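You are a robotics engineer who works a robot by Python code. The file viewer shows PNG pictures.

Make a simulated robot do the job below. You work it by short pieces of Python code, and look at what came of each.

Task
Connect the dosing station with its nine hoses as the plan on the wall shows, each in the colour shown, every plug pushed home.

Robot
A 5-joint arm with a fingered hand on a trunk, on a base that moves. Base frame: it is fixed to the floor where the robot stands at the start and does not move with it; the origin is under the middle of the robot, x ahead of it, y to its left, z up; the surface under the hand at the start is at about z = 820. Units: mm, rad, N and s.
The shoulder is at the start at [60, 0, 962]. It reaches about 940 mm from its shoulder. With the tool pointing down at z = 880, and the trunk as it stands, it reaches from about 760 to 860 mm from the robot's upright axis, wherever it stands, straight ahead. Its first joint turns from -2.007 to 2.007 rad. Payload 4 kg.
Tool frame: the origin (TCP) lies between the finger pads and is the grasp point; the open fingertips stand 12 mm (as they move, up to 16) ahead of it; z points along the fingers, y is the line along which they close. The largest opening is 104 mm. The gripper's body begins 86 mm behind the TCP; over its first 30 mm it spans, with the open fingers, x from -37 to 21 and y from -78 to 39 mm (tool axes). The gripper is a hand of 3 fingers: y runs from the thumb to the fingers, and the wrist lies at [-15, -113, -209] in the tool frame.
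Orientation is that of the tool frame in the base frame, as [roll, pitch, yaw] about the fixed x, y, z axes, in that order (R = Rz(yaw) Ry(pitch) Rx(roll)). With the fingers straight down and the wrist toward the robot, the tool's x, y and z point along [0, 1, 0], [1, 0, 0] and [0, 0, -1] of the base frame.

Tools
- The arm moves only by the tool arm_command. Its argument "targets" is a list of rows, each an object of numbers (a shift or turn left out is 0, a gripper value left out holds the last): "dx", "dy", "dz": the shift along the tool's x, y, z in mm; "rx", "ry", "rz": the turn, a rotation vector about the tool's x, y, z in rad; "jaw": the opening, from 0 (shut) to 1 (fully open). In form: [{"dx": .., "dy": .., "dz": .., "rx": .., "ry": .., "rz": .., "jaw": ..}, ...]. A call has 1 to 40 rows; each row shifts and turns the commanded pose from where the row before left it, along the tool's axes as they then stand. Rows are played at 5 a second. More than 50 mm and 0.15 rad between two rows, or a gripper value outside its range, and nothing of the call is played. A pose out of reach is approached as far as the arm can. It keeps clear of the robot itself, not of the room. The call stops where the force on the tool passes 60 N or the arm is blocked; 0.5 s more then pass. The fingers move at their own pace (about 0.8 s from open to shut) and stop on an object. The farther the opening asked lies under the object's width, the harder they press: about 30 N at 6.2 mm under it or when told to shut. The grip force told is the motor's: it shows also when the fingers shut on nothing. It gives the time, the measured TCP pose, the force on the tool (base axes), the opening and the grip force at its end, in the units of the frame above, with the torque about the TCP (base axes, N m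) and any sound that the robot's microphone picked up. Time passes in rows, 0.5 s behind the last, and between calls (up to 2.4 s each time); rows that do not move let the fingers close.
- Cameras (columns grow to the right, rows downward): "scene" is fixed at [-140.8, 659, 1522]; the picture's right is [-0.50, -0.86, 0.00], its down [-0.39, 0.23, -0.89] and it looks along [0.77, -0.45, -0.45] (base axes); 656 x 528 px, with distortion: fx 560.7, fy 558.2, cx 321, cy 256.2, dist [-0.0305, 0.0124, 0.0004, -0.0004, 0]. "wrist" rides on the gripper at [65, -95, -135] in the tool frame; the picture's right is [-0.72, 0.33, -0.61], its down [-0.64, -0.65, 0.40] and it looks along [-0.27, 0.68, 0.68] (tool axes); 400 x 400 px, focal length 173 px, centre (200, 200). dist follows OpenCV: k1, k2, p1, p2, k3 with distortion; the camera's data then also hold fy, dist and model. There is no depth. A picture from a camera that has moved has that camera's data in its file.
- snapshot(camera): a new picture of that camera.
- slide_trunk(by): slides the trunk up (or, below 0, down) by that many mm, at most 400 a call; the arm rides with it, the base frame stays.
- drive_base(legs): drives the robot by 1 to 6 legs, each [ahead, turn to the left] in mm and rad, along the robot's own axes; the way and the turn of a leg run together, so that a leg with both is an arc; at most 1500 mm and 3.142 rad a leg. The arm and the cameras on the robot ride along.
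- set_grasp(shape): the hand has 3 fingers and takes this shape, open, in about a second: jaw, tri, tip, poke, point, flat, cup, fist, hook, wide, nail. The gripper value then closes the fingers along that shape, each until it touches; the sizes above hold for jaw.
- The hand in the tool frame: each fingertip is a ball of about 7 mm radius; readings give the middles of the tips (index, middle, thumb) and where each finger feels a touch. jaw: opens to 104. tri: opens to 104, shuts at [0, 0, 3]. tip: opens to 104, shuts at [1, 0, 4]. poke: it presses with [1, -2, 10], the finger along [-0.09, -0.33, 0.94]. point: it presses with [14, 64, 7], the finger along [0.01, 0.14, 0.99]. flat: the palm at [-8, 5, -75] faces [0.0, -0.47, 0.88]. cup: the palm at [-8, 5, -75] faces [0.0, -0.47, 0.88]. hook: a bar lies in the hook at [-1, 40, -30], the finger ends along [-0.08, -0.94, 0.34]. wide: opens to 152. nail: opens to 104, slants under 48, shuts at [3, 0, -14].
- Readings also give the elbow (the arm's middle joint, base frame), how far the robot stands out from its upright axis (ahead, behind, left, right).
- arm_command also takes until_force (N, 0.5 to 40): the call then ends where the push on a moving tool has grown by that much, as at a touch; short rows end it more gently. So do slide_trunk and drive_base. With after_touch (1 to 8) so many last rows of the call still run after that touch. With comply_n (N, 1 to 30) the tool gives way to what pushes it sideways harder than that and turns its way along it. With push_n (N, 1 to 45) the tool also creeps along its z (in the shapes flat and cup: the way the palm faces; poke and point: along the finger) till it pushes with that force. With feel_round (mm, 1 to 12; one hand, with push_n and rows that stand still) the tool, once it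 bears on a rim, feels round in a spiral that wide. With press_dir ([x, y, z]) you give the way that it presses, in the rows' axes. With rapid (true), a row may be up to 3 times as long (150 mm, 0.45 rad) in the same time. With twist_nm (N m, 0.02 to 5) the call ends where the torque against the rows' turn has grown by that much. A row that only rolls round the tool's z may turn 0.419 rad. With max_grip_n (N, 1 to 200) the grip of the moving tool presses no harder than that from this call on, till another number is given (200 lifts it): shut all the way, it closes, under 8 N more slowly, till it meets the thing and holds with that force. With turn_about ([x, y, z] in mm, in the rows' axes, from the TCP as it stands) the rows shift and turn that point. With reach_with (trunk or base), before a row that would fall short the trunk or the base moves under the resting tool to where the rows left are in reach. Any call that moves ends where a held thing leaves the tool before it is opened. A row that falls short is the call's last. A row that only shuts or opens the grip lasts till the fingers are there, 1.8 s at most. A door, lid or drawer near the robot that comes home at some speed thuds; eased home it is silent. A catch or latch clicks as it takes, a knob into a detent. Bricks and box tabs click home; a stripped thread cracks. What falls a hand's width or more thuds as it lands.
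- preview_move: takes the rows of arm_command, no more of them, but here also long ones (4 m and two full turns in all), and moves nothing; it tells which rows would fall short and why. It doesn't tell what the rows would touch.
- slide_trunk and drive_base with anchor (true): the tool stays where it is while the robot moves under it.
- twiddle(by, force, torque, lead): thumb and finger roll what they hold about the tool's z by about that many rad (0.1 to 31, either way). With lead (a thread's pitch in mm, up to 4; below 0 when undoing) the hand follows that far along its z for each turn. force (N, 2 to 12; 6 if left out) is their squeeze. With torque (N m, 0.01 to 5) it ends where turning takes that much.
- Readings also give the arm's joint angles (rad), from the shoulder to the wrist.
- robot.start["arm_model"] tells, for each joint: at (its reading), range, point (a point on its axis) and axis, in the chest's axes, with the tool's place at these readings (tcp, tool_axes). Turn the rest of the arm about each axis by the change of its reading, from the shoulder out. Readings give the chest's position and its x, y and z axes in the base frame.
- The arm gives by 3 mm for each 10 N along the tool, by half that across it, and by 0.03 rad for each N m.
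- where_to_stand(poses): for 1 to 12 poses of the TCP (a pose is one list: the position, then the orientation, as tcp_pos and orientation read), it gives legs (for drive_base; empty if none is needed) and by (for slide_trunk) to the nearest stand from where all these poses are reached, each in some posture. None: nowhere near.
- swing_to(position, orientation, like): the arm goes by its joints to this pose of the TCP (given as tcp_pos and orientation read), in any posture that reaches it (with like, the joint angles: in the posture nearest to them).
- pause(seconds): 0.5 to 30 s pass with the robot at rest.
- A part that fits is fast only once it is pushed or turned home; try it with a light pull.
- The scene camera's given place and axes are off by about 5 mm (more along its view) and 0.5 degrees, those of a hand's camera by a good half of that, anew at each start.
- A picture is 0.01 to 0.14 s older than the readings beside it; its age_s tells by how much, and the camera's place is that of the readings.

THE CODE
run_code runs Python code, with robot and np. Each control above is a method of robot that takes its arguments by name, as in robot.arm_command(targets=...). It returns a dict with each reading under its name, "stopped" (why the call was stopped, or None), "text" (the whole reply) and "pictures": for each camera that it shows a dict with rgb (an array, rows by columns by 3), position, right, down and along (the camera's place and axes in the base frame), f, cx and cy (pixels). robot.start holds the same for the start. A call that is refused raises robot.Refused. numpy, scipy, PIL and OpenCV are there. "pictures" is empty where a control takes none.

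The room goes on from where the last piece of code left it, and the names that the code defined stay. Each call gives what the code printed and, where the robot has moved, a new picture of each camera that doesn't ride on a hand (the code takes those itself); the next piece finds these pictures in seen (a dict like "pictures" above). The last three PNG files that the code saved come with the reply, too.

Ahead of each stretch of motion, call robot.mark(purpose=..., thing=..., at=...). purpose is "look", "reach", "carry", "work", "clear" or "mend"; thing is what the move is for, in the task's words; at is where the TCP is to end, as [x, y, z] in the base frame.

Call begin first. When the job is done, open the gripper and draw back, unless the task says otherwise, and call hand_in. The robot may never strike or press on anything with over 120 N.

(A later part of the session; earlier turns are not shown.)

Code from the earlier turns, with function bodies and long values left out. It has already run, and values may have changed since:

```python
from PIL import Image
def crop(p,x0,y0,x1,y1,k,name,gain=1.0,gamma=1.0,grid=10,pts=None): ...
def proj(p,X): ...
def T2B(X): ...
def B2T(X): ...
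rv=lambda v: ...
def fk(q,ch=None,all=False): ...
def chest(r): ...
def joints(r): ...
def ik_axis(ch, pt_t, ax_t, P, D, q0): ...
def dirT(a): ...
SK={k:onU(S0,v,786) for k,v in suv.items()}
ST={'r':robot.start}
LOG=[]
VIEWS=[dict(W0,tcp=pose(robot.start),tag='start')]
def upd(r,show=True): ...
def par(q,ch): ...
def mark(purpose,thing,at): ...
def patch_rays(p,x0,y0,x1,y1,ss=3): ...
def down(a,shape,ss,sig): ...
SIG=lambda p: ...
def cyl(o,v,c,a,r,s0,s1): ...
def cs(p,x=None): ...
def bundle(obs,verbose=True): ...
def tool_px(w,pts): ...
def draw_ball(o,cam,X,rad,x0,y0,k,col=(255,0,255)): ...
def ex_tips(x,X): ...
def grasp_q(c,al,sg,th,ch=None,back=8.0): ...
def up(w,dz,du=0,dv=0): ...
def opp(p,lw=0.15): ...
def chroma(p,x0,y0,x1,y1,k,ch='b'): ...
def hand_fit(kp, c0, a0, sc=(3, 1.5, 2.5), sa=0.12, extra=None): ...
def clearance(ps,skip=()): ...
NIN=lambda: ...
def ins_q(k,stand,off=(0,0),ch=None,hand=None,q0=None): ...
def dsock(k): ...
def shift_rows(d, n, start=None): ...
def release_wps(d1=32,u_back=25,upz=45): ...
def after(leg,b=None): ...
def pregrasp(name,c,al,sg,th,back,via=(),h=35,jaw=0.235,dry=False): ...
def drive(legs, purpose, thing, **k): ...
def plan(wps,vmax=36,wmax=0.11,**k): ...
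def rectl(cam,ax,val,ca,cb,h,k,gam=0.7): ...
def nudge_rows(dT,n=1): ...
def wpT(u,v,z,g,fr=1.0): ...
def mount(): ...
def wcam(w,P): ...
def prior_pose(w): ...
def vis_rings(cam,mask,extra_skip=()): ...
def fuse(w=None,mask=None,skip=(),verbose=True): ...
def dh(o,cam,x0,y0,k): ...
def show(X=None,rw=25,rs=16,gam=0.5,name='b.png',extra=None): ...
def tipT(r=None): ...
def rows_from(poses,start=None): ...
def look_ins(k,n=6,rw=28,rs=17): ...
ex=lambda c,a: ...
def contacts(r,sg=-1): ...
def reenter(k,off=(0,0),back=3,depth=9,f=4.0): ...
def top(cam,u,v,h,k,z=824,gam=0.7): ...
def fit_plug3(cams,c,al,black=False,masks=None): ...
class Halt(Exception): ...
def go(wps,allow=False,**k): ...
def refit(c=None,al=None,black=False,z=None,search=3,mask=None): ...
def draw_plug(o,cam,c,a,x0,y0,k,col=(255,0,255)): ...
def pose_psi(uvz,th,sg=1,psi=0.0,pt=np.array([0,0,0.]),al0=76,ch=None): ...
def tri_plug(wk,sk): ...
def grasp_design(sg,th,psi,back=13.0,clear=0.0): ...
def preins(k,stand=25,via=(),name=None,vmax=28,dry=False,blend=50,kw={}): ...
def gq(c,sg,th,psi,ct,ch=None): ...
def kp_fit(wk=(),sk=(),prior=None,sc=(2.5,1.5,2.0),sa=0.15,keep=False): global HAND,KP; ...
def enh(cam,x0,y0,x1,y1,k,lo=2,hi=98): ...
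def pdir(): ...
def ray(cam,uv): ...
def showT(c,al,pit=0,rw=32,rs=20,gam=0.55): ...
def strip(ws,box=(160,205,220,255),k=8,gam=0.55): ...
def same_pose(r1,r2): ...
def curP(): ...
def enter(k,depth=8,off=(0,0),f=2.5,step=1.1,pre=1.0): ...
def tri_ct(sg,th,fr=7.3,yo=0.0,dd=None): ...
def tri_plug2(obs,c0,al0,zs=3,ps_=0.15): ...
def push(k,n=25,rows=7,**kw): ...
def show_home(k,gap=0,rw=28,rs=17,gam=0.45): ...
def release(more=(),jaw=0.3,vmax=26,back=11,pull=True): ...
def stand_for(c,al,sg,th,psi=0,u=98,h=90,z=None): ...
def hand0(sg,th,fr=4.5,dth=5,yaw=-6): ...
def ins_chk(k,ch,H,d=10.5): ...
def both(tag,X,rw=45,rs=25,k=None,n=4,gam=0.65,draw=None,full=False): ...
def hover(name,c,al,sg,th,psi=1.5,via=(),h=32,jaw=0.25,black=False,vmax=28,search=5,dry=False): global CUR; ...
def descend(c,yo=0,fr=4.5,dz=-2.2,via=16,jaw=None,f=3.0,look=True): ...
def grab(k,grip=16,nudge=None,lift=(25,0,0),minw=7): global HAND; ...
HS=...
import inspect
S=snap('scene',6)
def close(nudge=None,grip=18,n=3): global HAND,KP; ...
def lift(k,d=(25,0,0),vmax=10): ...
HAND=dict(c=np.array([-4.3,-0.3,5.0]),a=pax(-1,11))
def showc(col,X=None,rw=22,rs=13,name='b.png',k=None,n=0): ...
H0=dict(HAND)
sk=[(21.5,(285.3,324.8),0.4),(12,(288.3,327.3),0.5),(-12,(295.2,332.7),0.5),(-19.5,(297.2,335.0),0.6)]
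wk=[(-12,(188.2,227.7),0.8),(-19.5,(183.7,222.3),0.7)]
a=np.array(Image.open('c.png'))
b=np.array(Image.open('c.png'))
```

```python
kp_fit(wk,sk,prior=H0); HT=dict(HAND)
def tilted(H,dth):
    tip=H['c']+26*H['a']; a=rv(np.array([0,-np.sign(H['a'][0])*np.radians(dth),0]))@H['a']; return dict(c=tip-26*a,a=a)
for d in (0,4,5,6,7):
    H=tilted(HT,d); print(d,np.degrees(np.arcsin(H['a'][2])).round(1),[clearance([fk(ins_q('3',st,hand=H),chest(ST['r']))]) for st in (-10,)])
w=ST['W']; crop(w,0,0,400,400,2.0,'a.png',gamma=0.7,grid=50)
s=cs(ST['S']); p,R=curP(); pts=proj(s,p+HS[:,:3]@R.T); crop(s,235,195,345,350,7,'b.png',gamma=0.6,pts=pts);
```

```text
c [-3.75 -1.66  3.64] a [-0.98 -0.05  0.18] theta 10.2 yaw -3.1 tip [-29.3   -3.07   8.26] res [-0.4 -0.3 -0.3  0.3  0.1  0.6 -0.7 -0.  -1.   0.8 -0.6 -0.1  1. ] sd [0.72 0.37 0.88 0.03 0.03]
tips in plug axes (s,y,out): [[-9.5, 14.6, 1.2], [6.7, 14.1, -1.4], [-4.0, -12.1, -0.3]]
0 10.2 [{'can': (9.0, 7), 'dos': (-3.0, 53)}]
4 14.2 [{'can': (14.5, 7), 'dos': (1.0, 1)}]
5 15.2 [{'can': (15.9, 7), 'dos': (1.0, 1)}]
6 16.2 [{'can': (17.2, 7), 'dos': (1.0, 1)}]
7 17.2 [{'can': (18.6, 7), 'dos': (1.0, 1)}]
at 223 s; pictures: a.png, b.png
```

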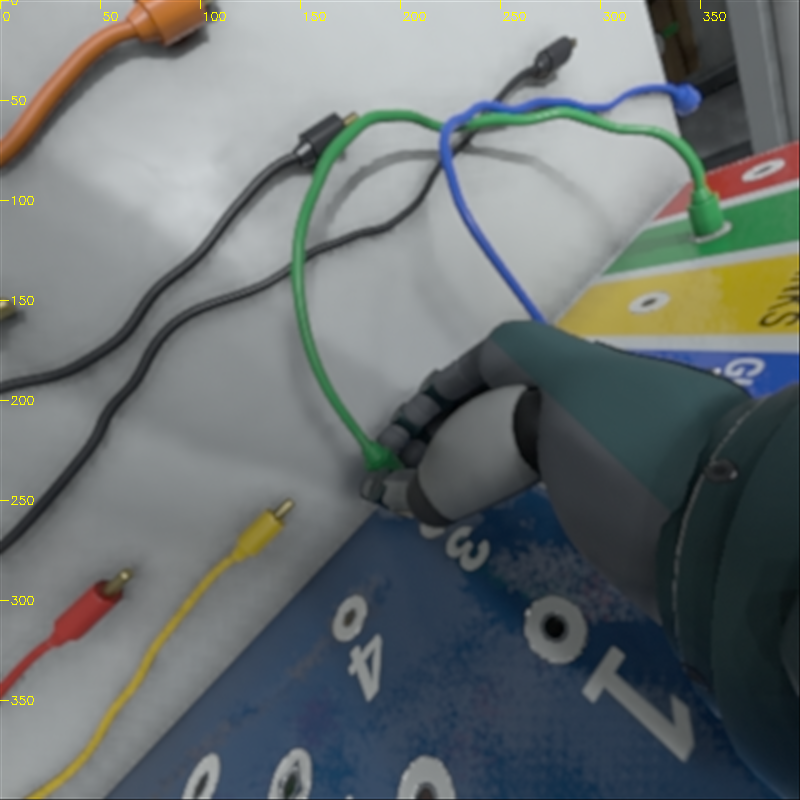

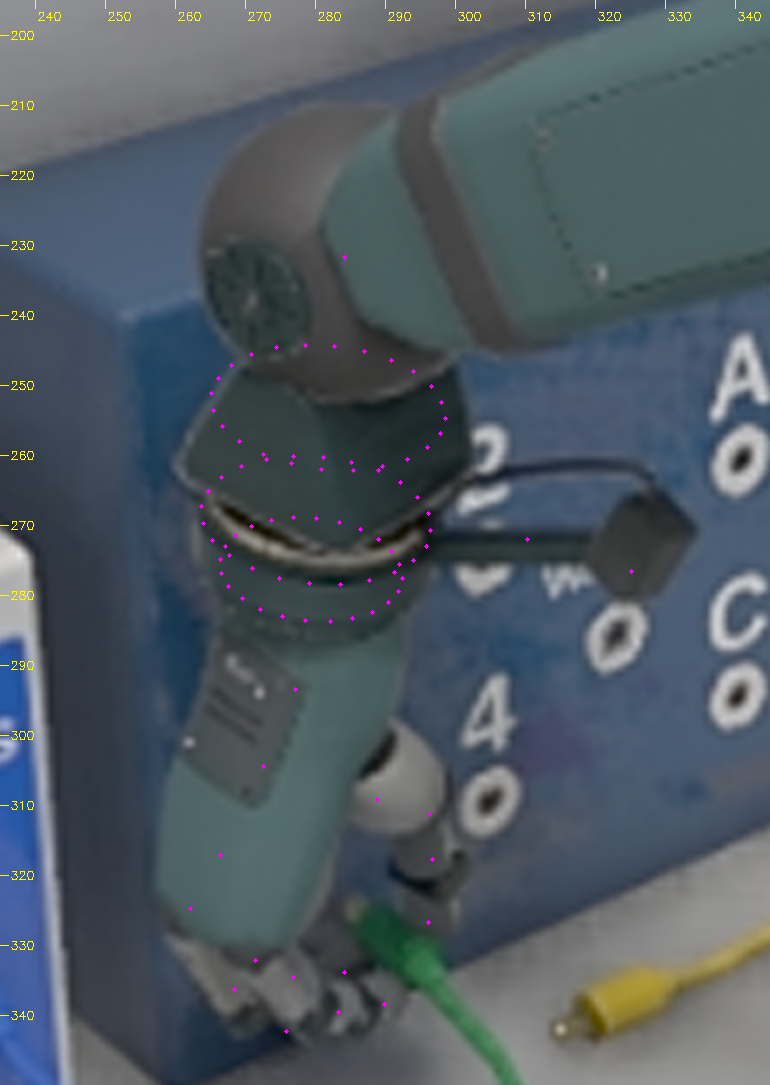

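```python
HAND=tilted(HT,5)
r=enter('3',depth=9.5,off=(0,0.3),step=1.2,pre=2)
HAND=dict(HT); both('in3',T2B(SK['3']),n=8); fuse(); print(tipT()[0]-SK['3'],tipT()[1]); showc('g',k='3')
```

```text
16 rows, slow from 8
t 226.2 stop stopped in row 12: the force on the tool changed by as much as was asked; the commanded pose now lies on the row's line, as far along as the tool got tcpT [739.63 123.7  881.  ] F_T [-1.28  0.91  0.  ] Tq [ 0.04 -0.01  0.  ] w 10.7 gf 18.1 tips [[5.9, 12.8, 3.5], [-9.7, 11.8, 4.2], [0.8, -13.5, 2.5]] q [ 1.31  0.91  1.1   0.96 -1.51] base [101.22 -71.73] 89.8 cz 1050.0 {'touch': [[6.1, 9.3, 4.1], [-10.7, 6.7, 6.1], [0.8, -7.6, 3.0]], "joints allow a turn about the tool's z of": [0.175, -0.175], 'stopped in row 12': "the force on the tool changed by as much as was asked; the commanded pose now lies on the row's line, as far along as the tool got"}
tip-socket [ 1.86 -0.01  1.07] [-0.39 -0.17]
fuse ['SINKS', '1', '4'] shift [-0.51  0.69 -0.53] res [ 0.1  0.   0.  -0.  -0.1 -0.1] vs reading [-0.84  1.07 -1.11]
[ 1.02  1.03 -0.02] [2.44 3.92]
at 226 s; pictures: scene, b.png
```

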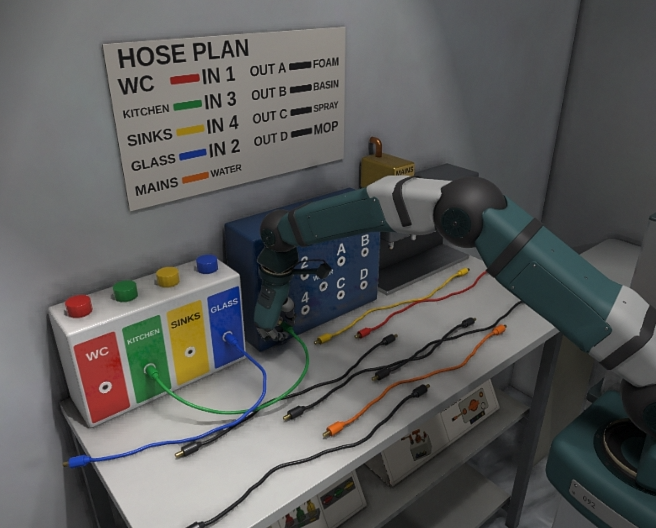

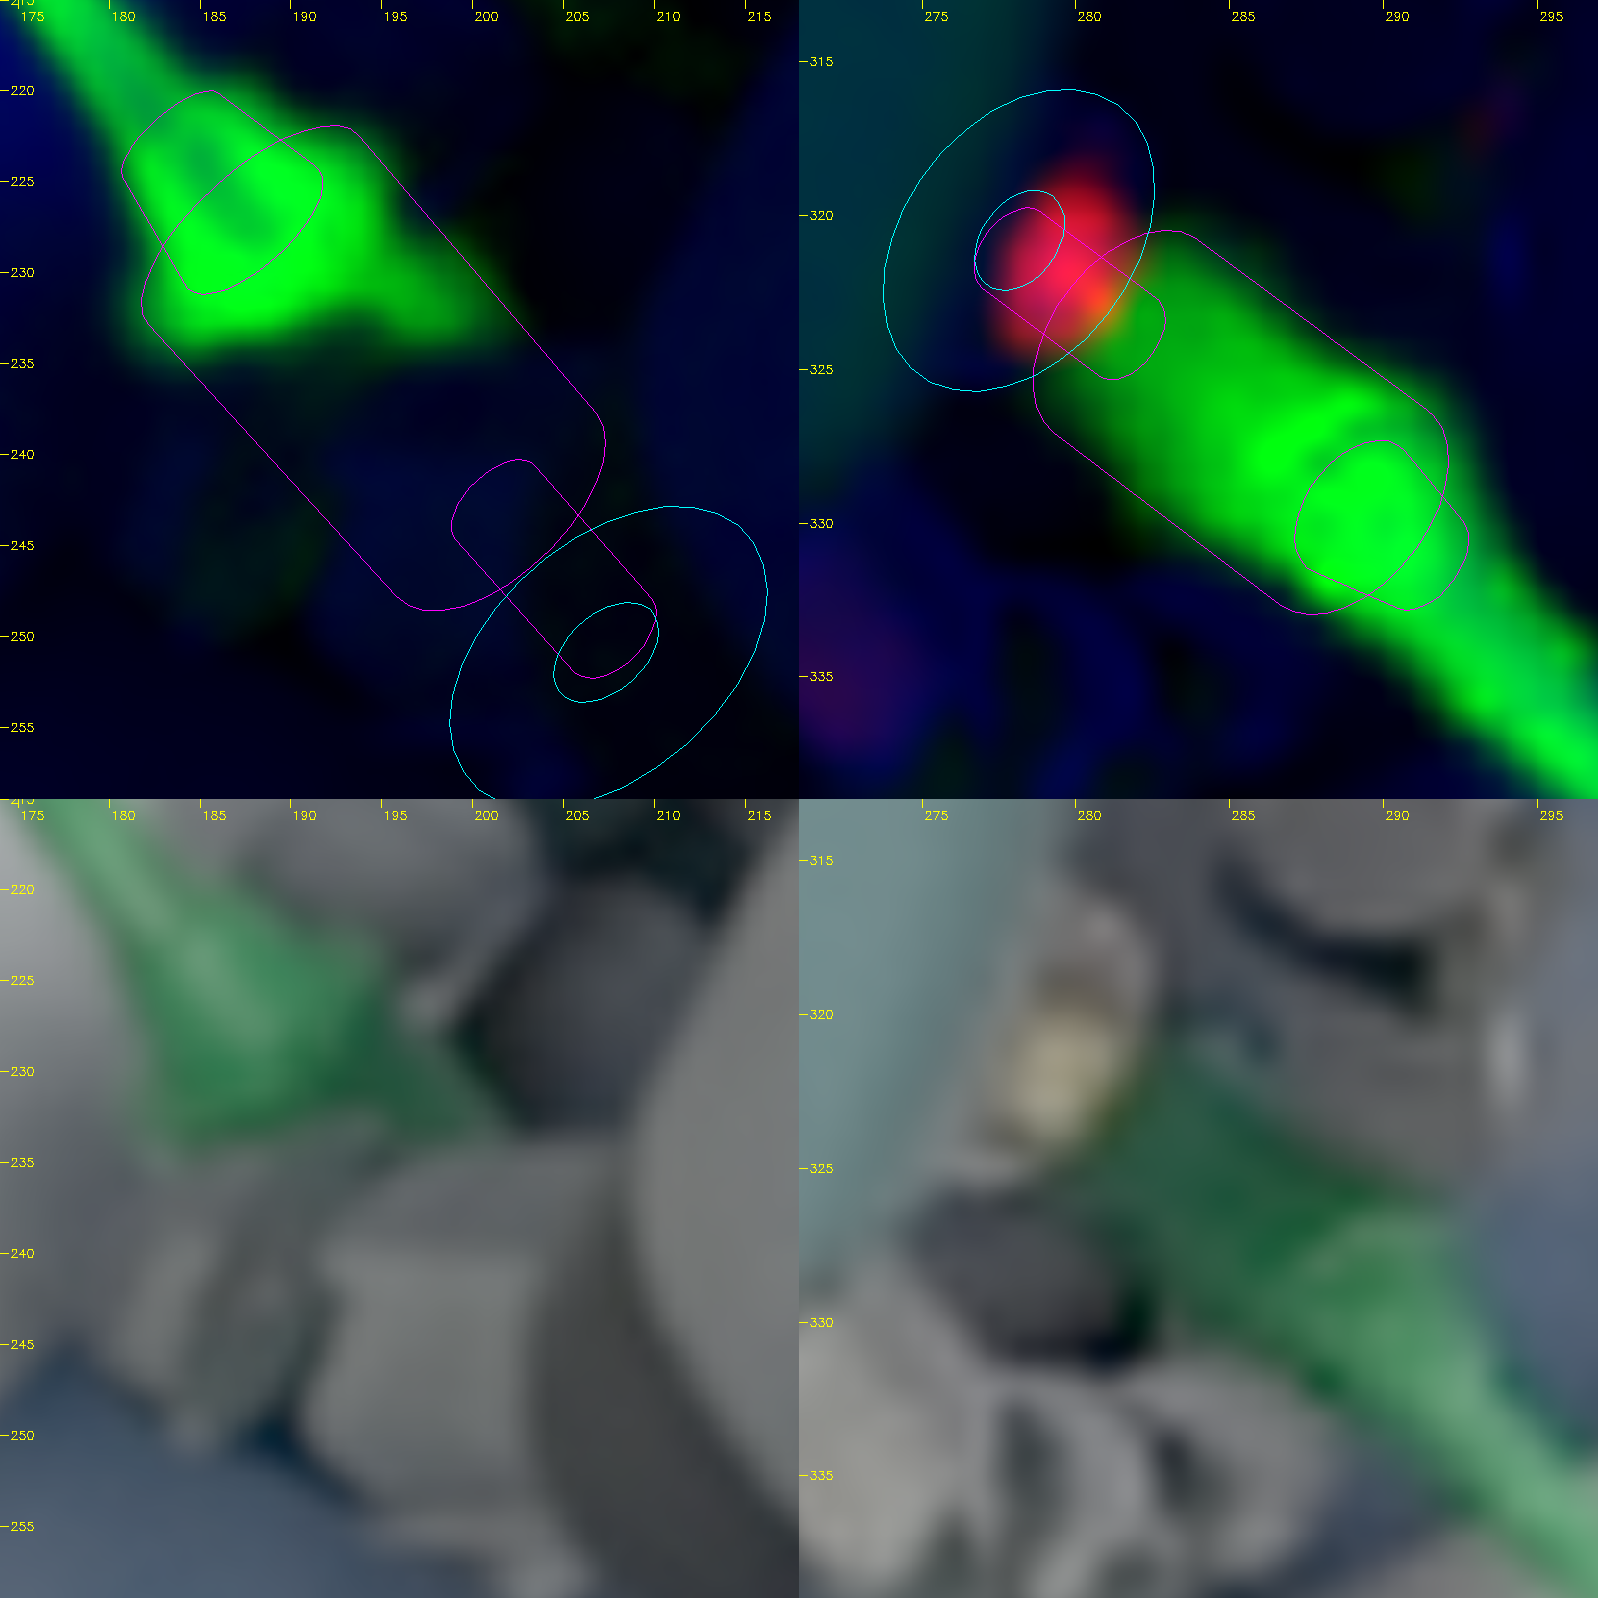

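```python
r=upd(robot.pause(seconds=1.0)); print(B2T(r['mean force']) if 'mean force' in r else r['text'])
print([ (l['t'],B2T(l['mean force']).round(2)) for l in LOG[-40:] if 'mean force' in l])
both('in3b',T2B(SK['3']),n=10); fuse()
s=cs(ST['S']); c=proj(s,T2B(SK['3']))[0].round(); o=crop(s,c[0]-9,c[1]-9,c[0]+9,c[1]+9,44,None,gamma=0.8,gain=2.0,grid=2); o2=o.copy(); dsock('3')(o2,s,c[0]-9,c[1]-9,44); dh(o2,s,c[0]-9,c[1]-9,44)
s0=cs(S); o3=crop(s0,c[0]-9,c[1]-9,c[0]+9,c[1]+9,44,None,gamma=0.8,gain=1.2,grid=2); dsock('3')(o3,s0,c[0]-9,c[1]-9,44)
Image.fromarray(np.hstack([o,o2,o3])).save('b.png')
```

```text
t 227.2 stop None tcpT [740.29 124.71 881.6 ] F_T [-2.23  1.26 -0.2 ] Tq [ 0.01  0.02 -0.02] w 10.7 gf 18.2 tips [[5.9, 12.8, 3.5], [-9.7, 11.8, 4.2], [0.8, -13.5, 2.5]] q [ 1.31  0.91  1.09  0.96 -1.51] base [101.22 -71.73] 89.8 cz 1050.0 {'mean force': [-2.34, -0.17, -0.19], 'touch': [[6.0, 8.8, 4.0], [-10.3, 7.7, 6.1], [1.1, -7.7, 3.7]]}
[-2.34  0.19 -0.19]
[(141.4, array([-2.19, -0.92, -1.31])), (148.4, array([ 0.07, -0.08, -0.37])), (153.6, array([0.23, 0.05, 0.9 ])), (156.5, array([ 0.22, -0.07,  0.03])), (157.5, array([-0.29, -0.05, -0.18])), (170.9, array([-0.68,  0.5 ,  2.74])), (182.6, array([-12.25,  -0.71,   0.41])), (185.9, array([-0.4 , -0.56, -0.11])), (188.1, array([-18.42,  -1.71,   0.21])), (194.9, array([-20.93,  -4.32,   0.84])), (208.5, array([0.89, 0.28, 3.15])), (209.6, array([0.63, 0.04, 2.37])), (218.4, array([0.08, 0.13, 1.2 ])), (227.2, array([-2.34,  0.19, -0.19]))]
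fuse ['SINKS', '1', '4'] shift [-0.4   0.41 -0.42] res [ 0.1  0.1 -0.  -0.1 -0.1 -0. ] vs reading [-1.44 -0.33 -0.79]
at 227 s; pictures: scene
```

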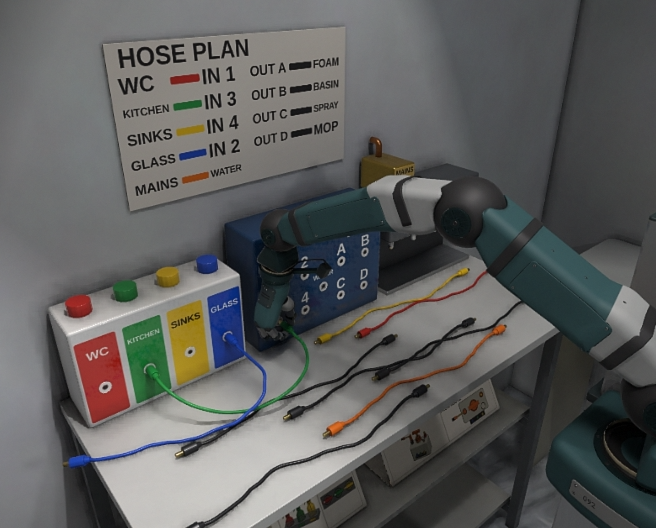

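```python
Image.fromarray(np.hstack([o,o2,o3])).resize((1800,600)).save('b.png'); print(tipT()[0]-SK['3'])
```

```text
[1.08 0.64 0.86]
at 227 s; pictures: b.png
```

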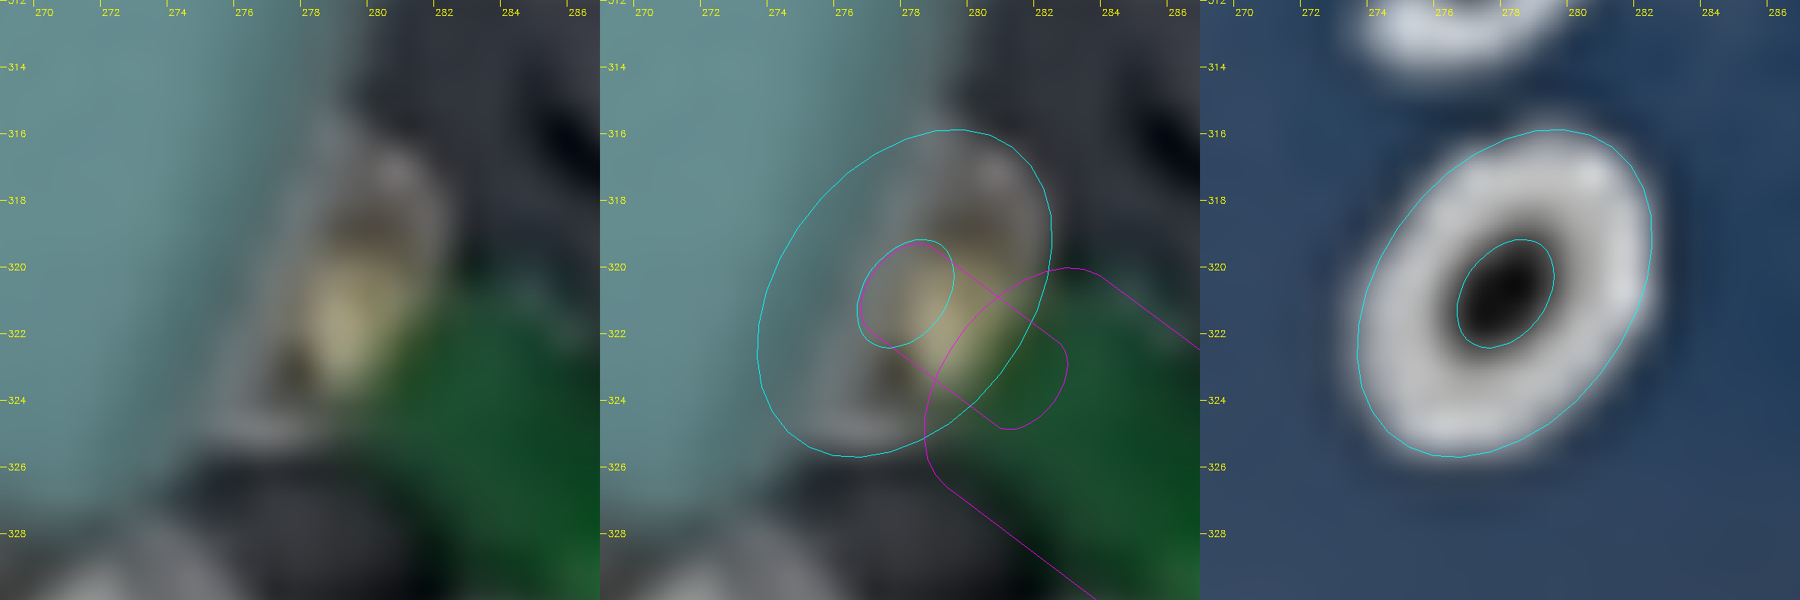

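```python
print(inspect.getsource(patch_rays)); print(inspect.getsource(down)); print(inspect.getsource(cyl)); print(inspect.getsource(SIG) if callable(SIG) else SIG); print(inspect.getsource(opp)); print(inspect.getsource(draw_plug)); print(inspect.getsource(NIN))
s=cs(ST['S']); ims=[]
for k,cam in (('KITCHEN',s),('GLASS',s)):
    X=T2B(SK[k])-NIN()*12; c=proj(cam,X)[0].round(); r_=13; kk=400/r_
    I=cam['rgb'].astype(float); o=crop(cam,c[0]-r_,c[1]-r_,c[0]+r_,c[1]+r_,kk,None,gamma=0.7,gain=1.3,grid=5)[:799,:799]
    draw_plug(o,cam,X,NIN(),c[0]-r_,c[1]-r_,kk); dsock(k)(o,cam,c[0]-r_,c[1]-r_,kk); ims.append(o)
Image.fromarray(np.hstack(ims)).save('b.png')
```

```text
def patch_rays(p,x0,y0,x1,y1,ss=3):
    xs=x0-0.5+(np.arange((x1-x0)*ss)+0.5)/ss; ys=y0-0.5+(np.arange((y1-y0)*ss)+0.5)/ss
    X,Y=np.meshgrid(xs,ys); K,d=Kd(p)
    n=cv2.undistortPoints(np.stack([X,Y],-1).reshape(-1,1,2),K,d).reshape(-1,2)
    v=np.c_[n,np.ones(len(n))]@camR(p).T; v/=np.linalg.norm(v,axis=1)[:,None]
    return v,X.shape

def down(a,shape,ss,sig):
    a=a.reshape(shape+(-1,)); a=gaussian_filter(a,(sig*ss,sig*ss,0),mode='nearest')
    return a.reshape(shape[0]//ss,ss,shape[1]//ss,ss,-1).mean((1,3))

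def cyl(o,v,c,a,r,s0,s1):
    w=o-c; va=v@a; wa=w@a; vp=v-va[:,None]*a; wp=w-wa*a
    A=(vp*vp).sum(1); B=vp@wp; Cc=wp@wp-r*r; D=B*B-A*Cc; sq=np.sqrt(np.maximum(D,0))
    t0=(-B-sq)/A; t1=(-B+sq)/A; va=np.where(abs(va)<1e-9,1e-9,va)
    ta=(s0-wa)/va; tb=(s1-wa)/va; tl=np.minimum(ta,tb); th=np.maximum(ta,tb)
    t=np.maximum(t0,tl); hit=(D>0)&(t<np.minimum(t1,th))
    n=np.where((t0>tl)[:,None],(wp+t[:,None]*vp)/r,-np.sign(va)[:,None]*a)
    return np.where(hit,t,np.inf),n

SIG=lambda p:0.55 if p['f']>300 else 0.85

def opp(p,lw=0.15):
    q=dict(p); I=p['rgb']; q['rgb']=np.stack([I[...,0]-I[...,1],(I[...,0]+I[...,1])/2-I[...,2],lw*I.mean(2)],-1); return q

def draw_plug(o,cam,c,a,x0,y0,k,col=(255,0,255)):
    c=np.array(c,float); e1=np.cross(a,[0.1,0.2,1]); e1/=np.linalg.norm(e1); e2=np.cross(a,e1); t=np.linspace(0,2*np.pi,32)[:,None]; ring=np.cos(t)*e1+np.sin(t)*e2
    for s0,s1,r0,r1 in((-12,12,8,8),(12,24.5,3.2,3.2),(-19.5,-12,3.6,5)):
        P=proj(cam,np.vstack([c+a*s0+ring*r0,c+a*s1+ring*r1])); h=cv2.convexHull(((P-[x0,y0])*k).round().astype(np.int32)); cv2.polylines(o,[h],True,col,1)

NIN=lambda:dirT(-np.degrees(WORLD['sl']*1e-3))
at 227 s; pictures: b.png
```

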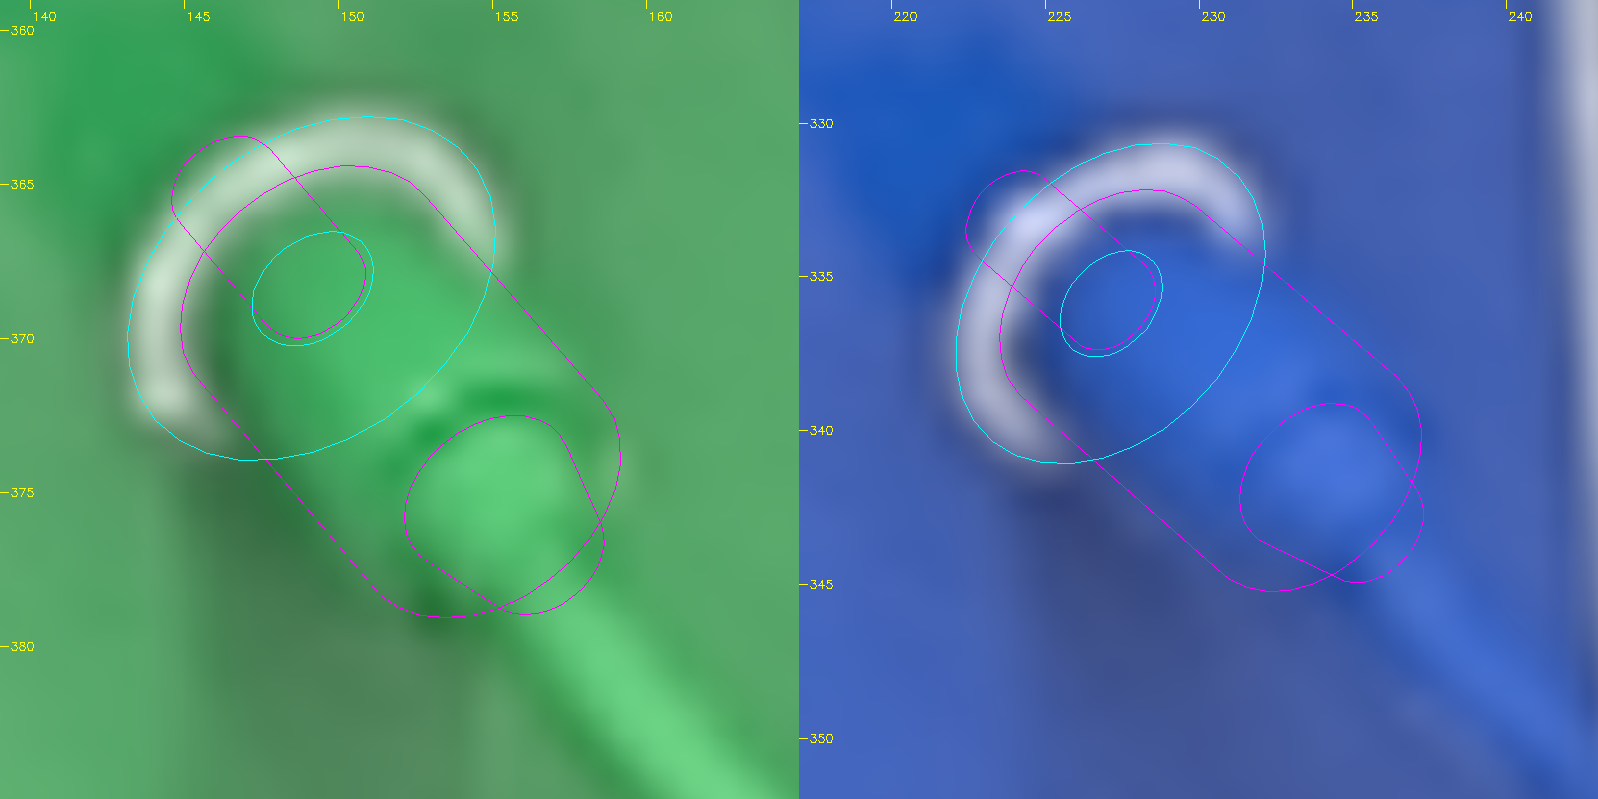

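```python
def path_rows(offs):
    # offs: list of (dv,dz) offsets from the present tip; keeps plug direction
    ch=chest(ST['r']); q0=joints(ST['r']); pt=HAND['c']+26*HAND['a']; pf,Rf=fk(q0,ch); P=pf+Rf@pt; D=Rf@HAND['a']; ps=[]; q=q0
    for o in offs:
        q,e=ik_axis(ch,pt,HAND['a'],P+T2B([0,o[0],o[1]]),D,q); assert e<0.05; ps.append(fk(q,ch))
    return rows_from(ps,start=(pf,Rf))
WG=dict(pos=np.zeros(2))
def wig(k,pts,n=2.5,still=0):
    offs=[np.array(p)-WG['pos'] for p in pts]
    mark('work','push the plug into '+k,par(ins_q(k,-9),chest(ST['r']))[:3])
    r=upd(robot.arm_command(targets=path_rows(offs)+[{}]*still,push_n=n,press_dir=pdir())); WG['pos']=np.array(pts[-1],float)
    t=tipT()[0]-SK[k]; print('tip-socket',t); return t
t=wig('3',[(-0.6,-0.7),(-1.2,-1.4),(-1.7,-2.0)],still=1)
```

```text
t 228.2 stop None tcpT [739.71 121.57 879.2 ] F_T [-2.82  0.74  0.7 ] Tq [ 0.01 -0.03  0.  ] w 10.4 gf 18.2 tips [[5.9, 12.8, 3.5], [-10.6, 11.4, 3.6], [0.8, -13.5, 2.5]] q [ 1.32  0.91  1.1   0.95 -1.51] base [101.22 -71.73] 89.8 cz 1050.0 {'touch': [[5.4, 9.5, 3.8], [-10.1, 7.2, 4.7], [1.2, -7.8, 3.2]], "joints allow a turn about the tool's z of": [0.175, -0.175]}
tip-socket [ 1.93 -2.21 -0.68]
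at 228 s; pictures: scene
```

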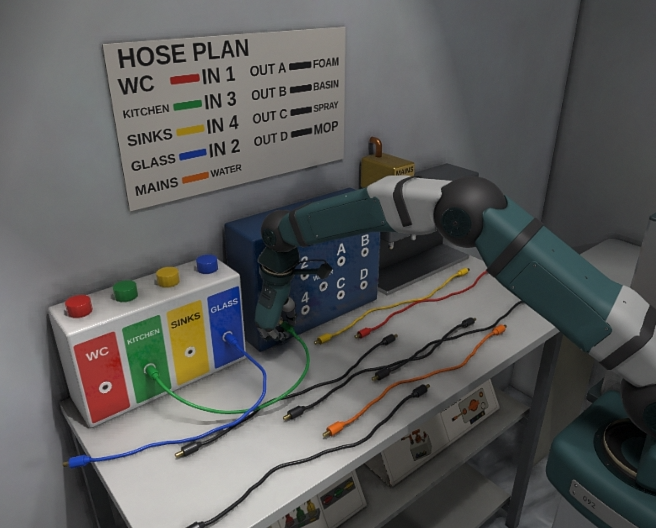

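```python
def zs(k,r_=10,gain=2.0,n=10,name='b.png',prev=None):
    both('z '+k,T2B(SK[k]),n=n); fuse(); print('tip-socket',tipT()[0]-SK[k],tipT()[1])
    s=cs(ST['S']); c=proj(s,T2B(SK[k]+[-12,0,0]))[0].round(); kk=300/r_; o=crop(s,c[0]-r_,c[1]-r_,c[0]+r_,c[1]+r_,kk,None,gamma=0.8,gain=gain,grid=2)[:599,:599]; o2=o.copy(); dsock(k)(o2,s,c[0]-r_,c[1]-r_,kk); dh(o2,s,c[0]-r_,c[1]-r_,kk)
    w=wcam(ST['W'],curP()); p,R=curP(); c=proj(w,p+R@(HAND['c']+2*HAND['a']))[0].round(); r2=22; kk=300/r2
    o3=crop(w,c[0]-r2,c[1]-r2,c[0]+r2,c[1]+r2,kk,None,gamma=0.6,gain=1.3,grid=5)[:599,:599]; dh(o3,w,c[0]-r2,c[1]-r2,kk); dsock(k)(o3,w,c[0]-r2,c[1]-r2,kk)
    im=np.hstack([o,o2,o3]); old=ST.get('zs'); ST['zs']=im
    Image.fromarray(np.vstack([old,im]) if prev and old is not None else im).save(name)
zs('3')
```

```text
fuse ['SINKS', '1', '4'] shift [-0.78  0.71 -0.26] res [ 0.1 -0.1 -0.1  0.1  0.1 -0.2] vs reading [-0.84  1.03 -0.07]
tip-socket [ 1.09 -1.17 -0.75] [2.42 3.98]
at 228 s; pictures: b.png
```

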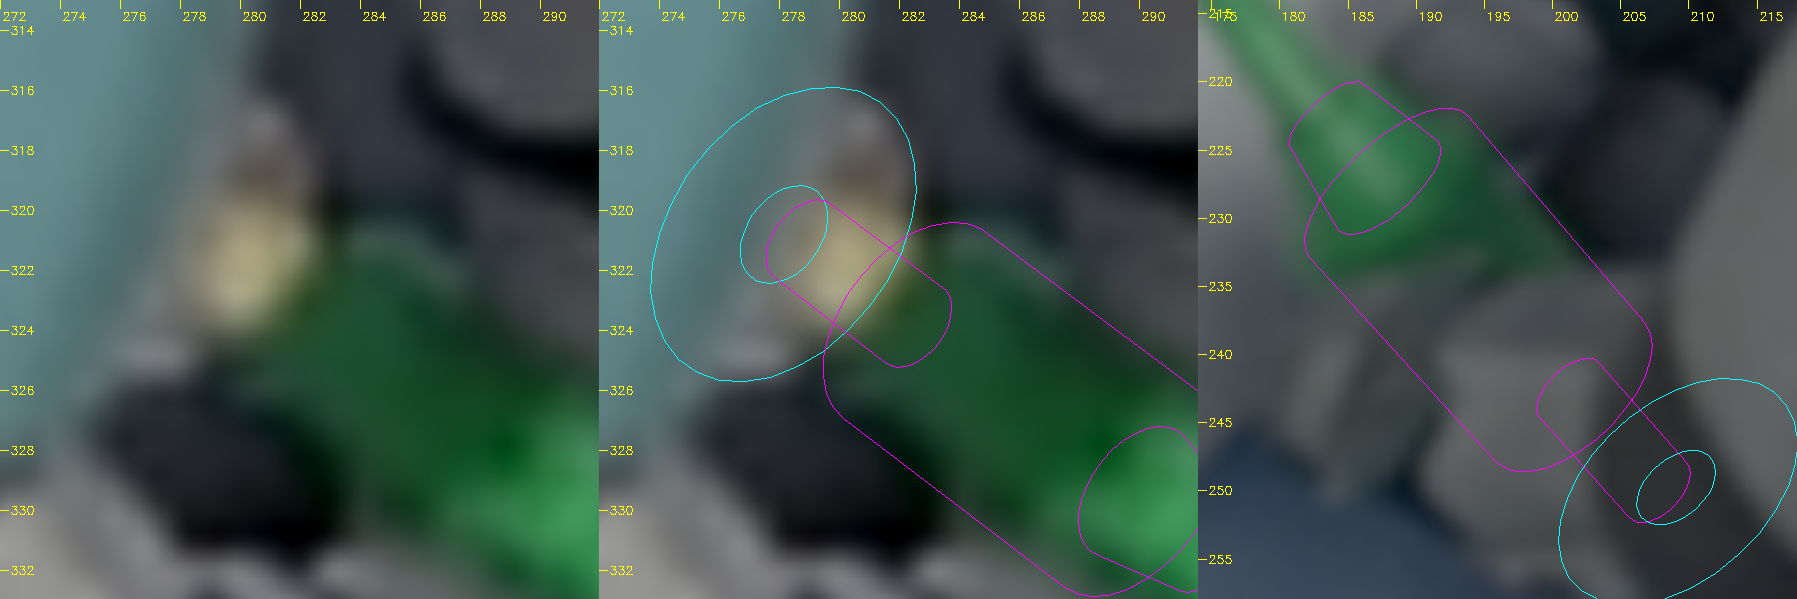

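```python
t=wig('3',[(-0.8,-1.7),(0,-0.9),(0.7,-0.2),(1.4,0.5),(2.1,1.2),(2.7,1.8)],still=1); zs('3',prev=True)
```

```text
t 229.8 stop None tcpT [739.5  125.44 882.6 ] F_T [-1.88 -1.02 -0.4 ] Tq [ 0.01  0.01 -0.06] w 10.0 gf 18.1 tips [[5.9, 12.8, 3.5], [-10.6, 11.4, 3.6], [0.8, -13.5, 2.5]] q [ 1.31  0.91  1.09  0.96 -1.5 ] base [101.22 -71.73] 89.8 cz 1050.0 {'touch': [[6.3, 8.4, 4.0], [-10.2, 6.4, 5.2], [1.2, -8.4, 2.8]], "joints allow a turn about the tool's z of": [0.0, -0.175]}
tip-socket [1.71 1.53 2.63]
fuse ['WC', 'SINKS', '1', '4'] shift [-0.93  0.87 -0.16] res [ 0.1 -0.1 -0.1  0.1  0.  -0.1 -0.   0. ] vs reading [-0.53  0.82 -0.52]
tip-socket [1.18 2.45 2.14] [2.32 3.87]
at 230 s; pictures: scene, b.png
```

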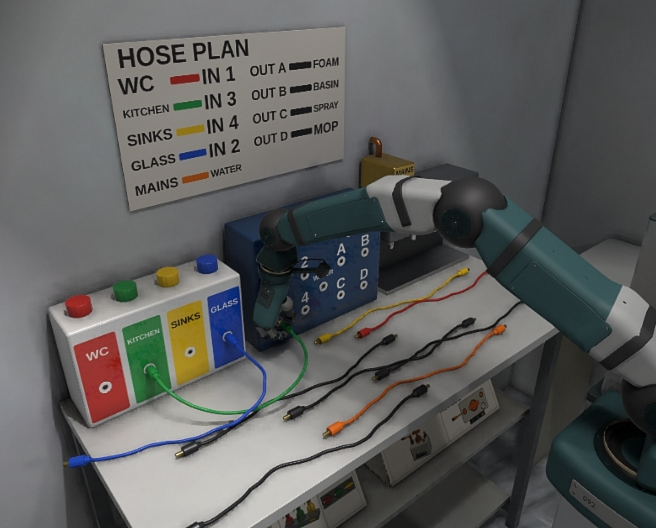

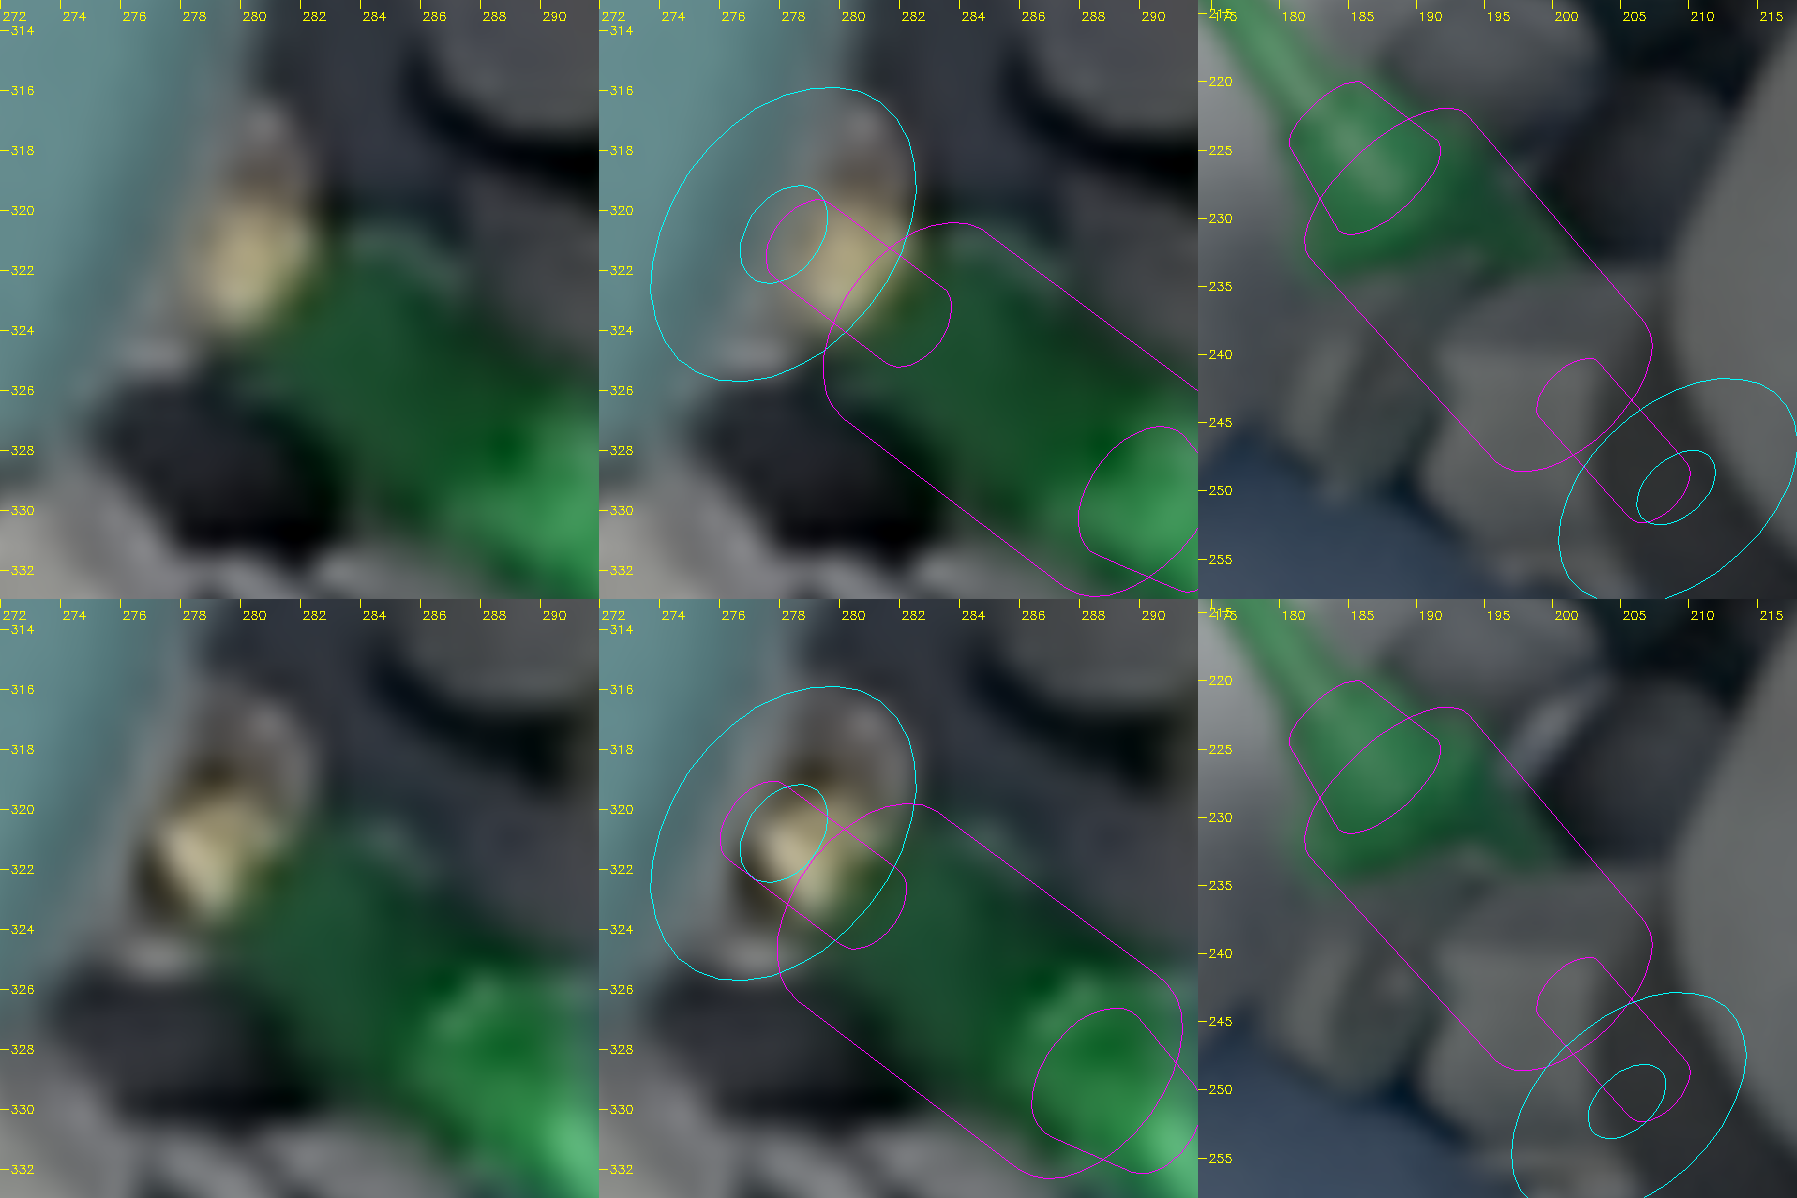

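```python
for l in LOG:
    if 29<l['t']<49 or 62<l['t']<70 or 130<l['t']<142 or 160<l['t']<163 or 175<l['t']<196:
        print(l['t'],B2T(l['tcp_pos']).round(1),'F',B2T(l['force']).round(1),'w',l['width'],l['gripper_force'],str(l['stopped'])[:90],{k:v for k,v in l.items() if k in('heard',) or 'felt' in k or 'feel' in k})
showc('g',k='3')
```

```text
29.8 [706.2 242.6 896.4] F [ 0.1 -0.4  0.4] w 7.5 25.1 None {}
32.5 [736.8 244.6 896.5] F [ 0.7  0.8 -0.9] w 7.5 24.6 stopped in row 11: the force on the tool changed by as much as was asked; the commanded po {}
37.8 [741.3 244.6 896.9] F [-3.2  1.1  1.4] w 7.5 24.6 stopped in row 8: the force on the tool changed by as much as was asked; the commanded pos {}
41.6 [746.4 244.6 897.8] F [-22.8   2.4   0.6] w 7.6 24.8 None {'heard': 'snap'}
42.9 [746.  245.  898.4] F [-7.6  3.2 -0.5] w 7.6 24.5 None {}
43.8 [744.9 245.4 899.3] F [1.6 0.4 1. ] w 7.4 24.9 None {}
44.5 [744.6 245.4 899.2] F [ 4.2  1.2 -0.2] w 7.3 24.6 None {}
48.7 [649.4 224.9 990.5] F [ 0.1 -0.3  0.2] w 32.8 0.0 None {}
63.1 [707.6 123.7 884.9] F [-0.6 -0.1 -0.9] w 6.3 17.6 None {}
65.8 [734.1 128.1 884.6] F [-3.3  0.2 -1. ] w 4.5 21.0 stopped in row 11: the force on the tool changed by as much as was asked; the commanded po {}
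67.2 [729.8 126.4 883.9] F [-0.4  0.2  0.5] w 3.7 17.6 None {}
68.5 [734.1 127.1 887.9] F [-0.8 -0.4 -0.8] w 2.2 21.2 stopped in row 4: the force on the tool changed by as much as was asked; the commanded pos {}
69.6 [724.1 125.7 888.7] F [ 0.7  0.4 -0.3] w 0.3 19.0 stopped in row 3: the held thing left the tool; the commanded pose is now the measured one {}
130.7 [723.3 404.6 894.7] F [ 1.2  0.1 -0.4] w 9.9 15.3 None {}
132.9 [740.7 403.7 895.7] F [-0.1  0.6 -0.5] w 8.2 15.6 stopped in row 9: the force on the tool changed by as much as was asked; the commanded pos {}
141.4 [749.6 402.7 896. ] F [-1.   0.9 -0.4] w 0.2 20.6 stopped in row 4: it sank and bears again, or is held from two sides; the commanded pose i {}
160.7 [725.8 398.5 899.7] F [0.3 0.2 0.8] w 7.5 30.3 None {}
162.2 [731.2 396.7 899.7] F [-0.7 -0.1  0.5] w 0.0 25.0 stopped in row 5: the held thing left the tool; the commanded pose is now the measured one {}
175.9 [726.1 401.  900.4] F [-0.2 -0.9  0.4] w 11.0 16.1 None {}
180.8 [747.4 399.7 899.1] F [-1.4 -1.4 -0.1] w 10.5 14.4 stopped in row 14: the force on the tool changed by as much as was asked; the commanded po {}
182.6 [757.6 400.1 899.8] F [-16.3  -0.8   0.8] w 11.5 16.0 None {}
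185.9 [750.3 398.5 898.6] F [-0.3 -1.  -0.1] w 11.6 18.1 None {}
188.1 [754.7 399.7 898.9] F [-24.7  -2.3   0.6] w 10.0 25.8 None {}
192.0 [727.3 400.8 899.7] F [-2.4 -1.4  0.4] w 0.1 4.8 None {}
194.9 [738.8 399.3 898.2] F [-26.4  -4.4   0.3] w 0.1 5.3 None {'heard': 'snap'}
at 230 s; pictures: b.png
```

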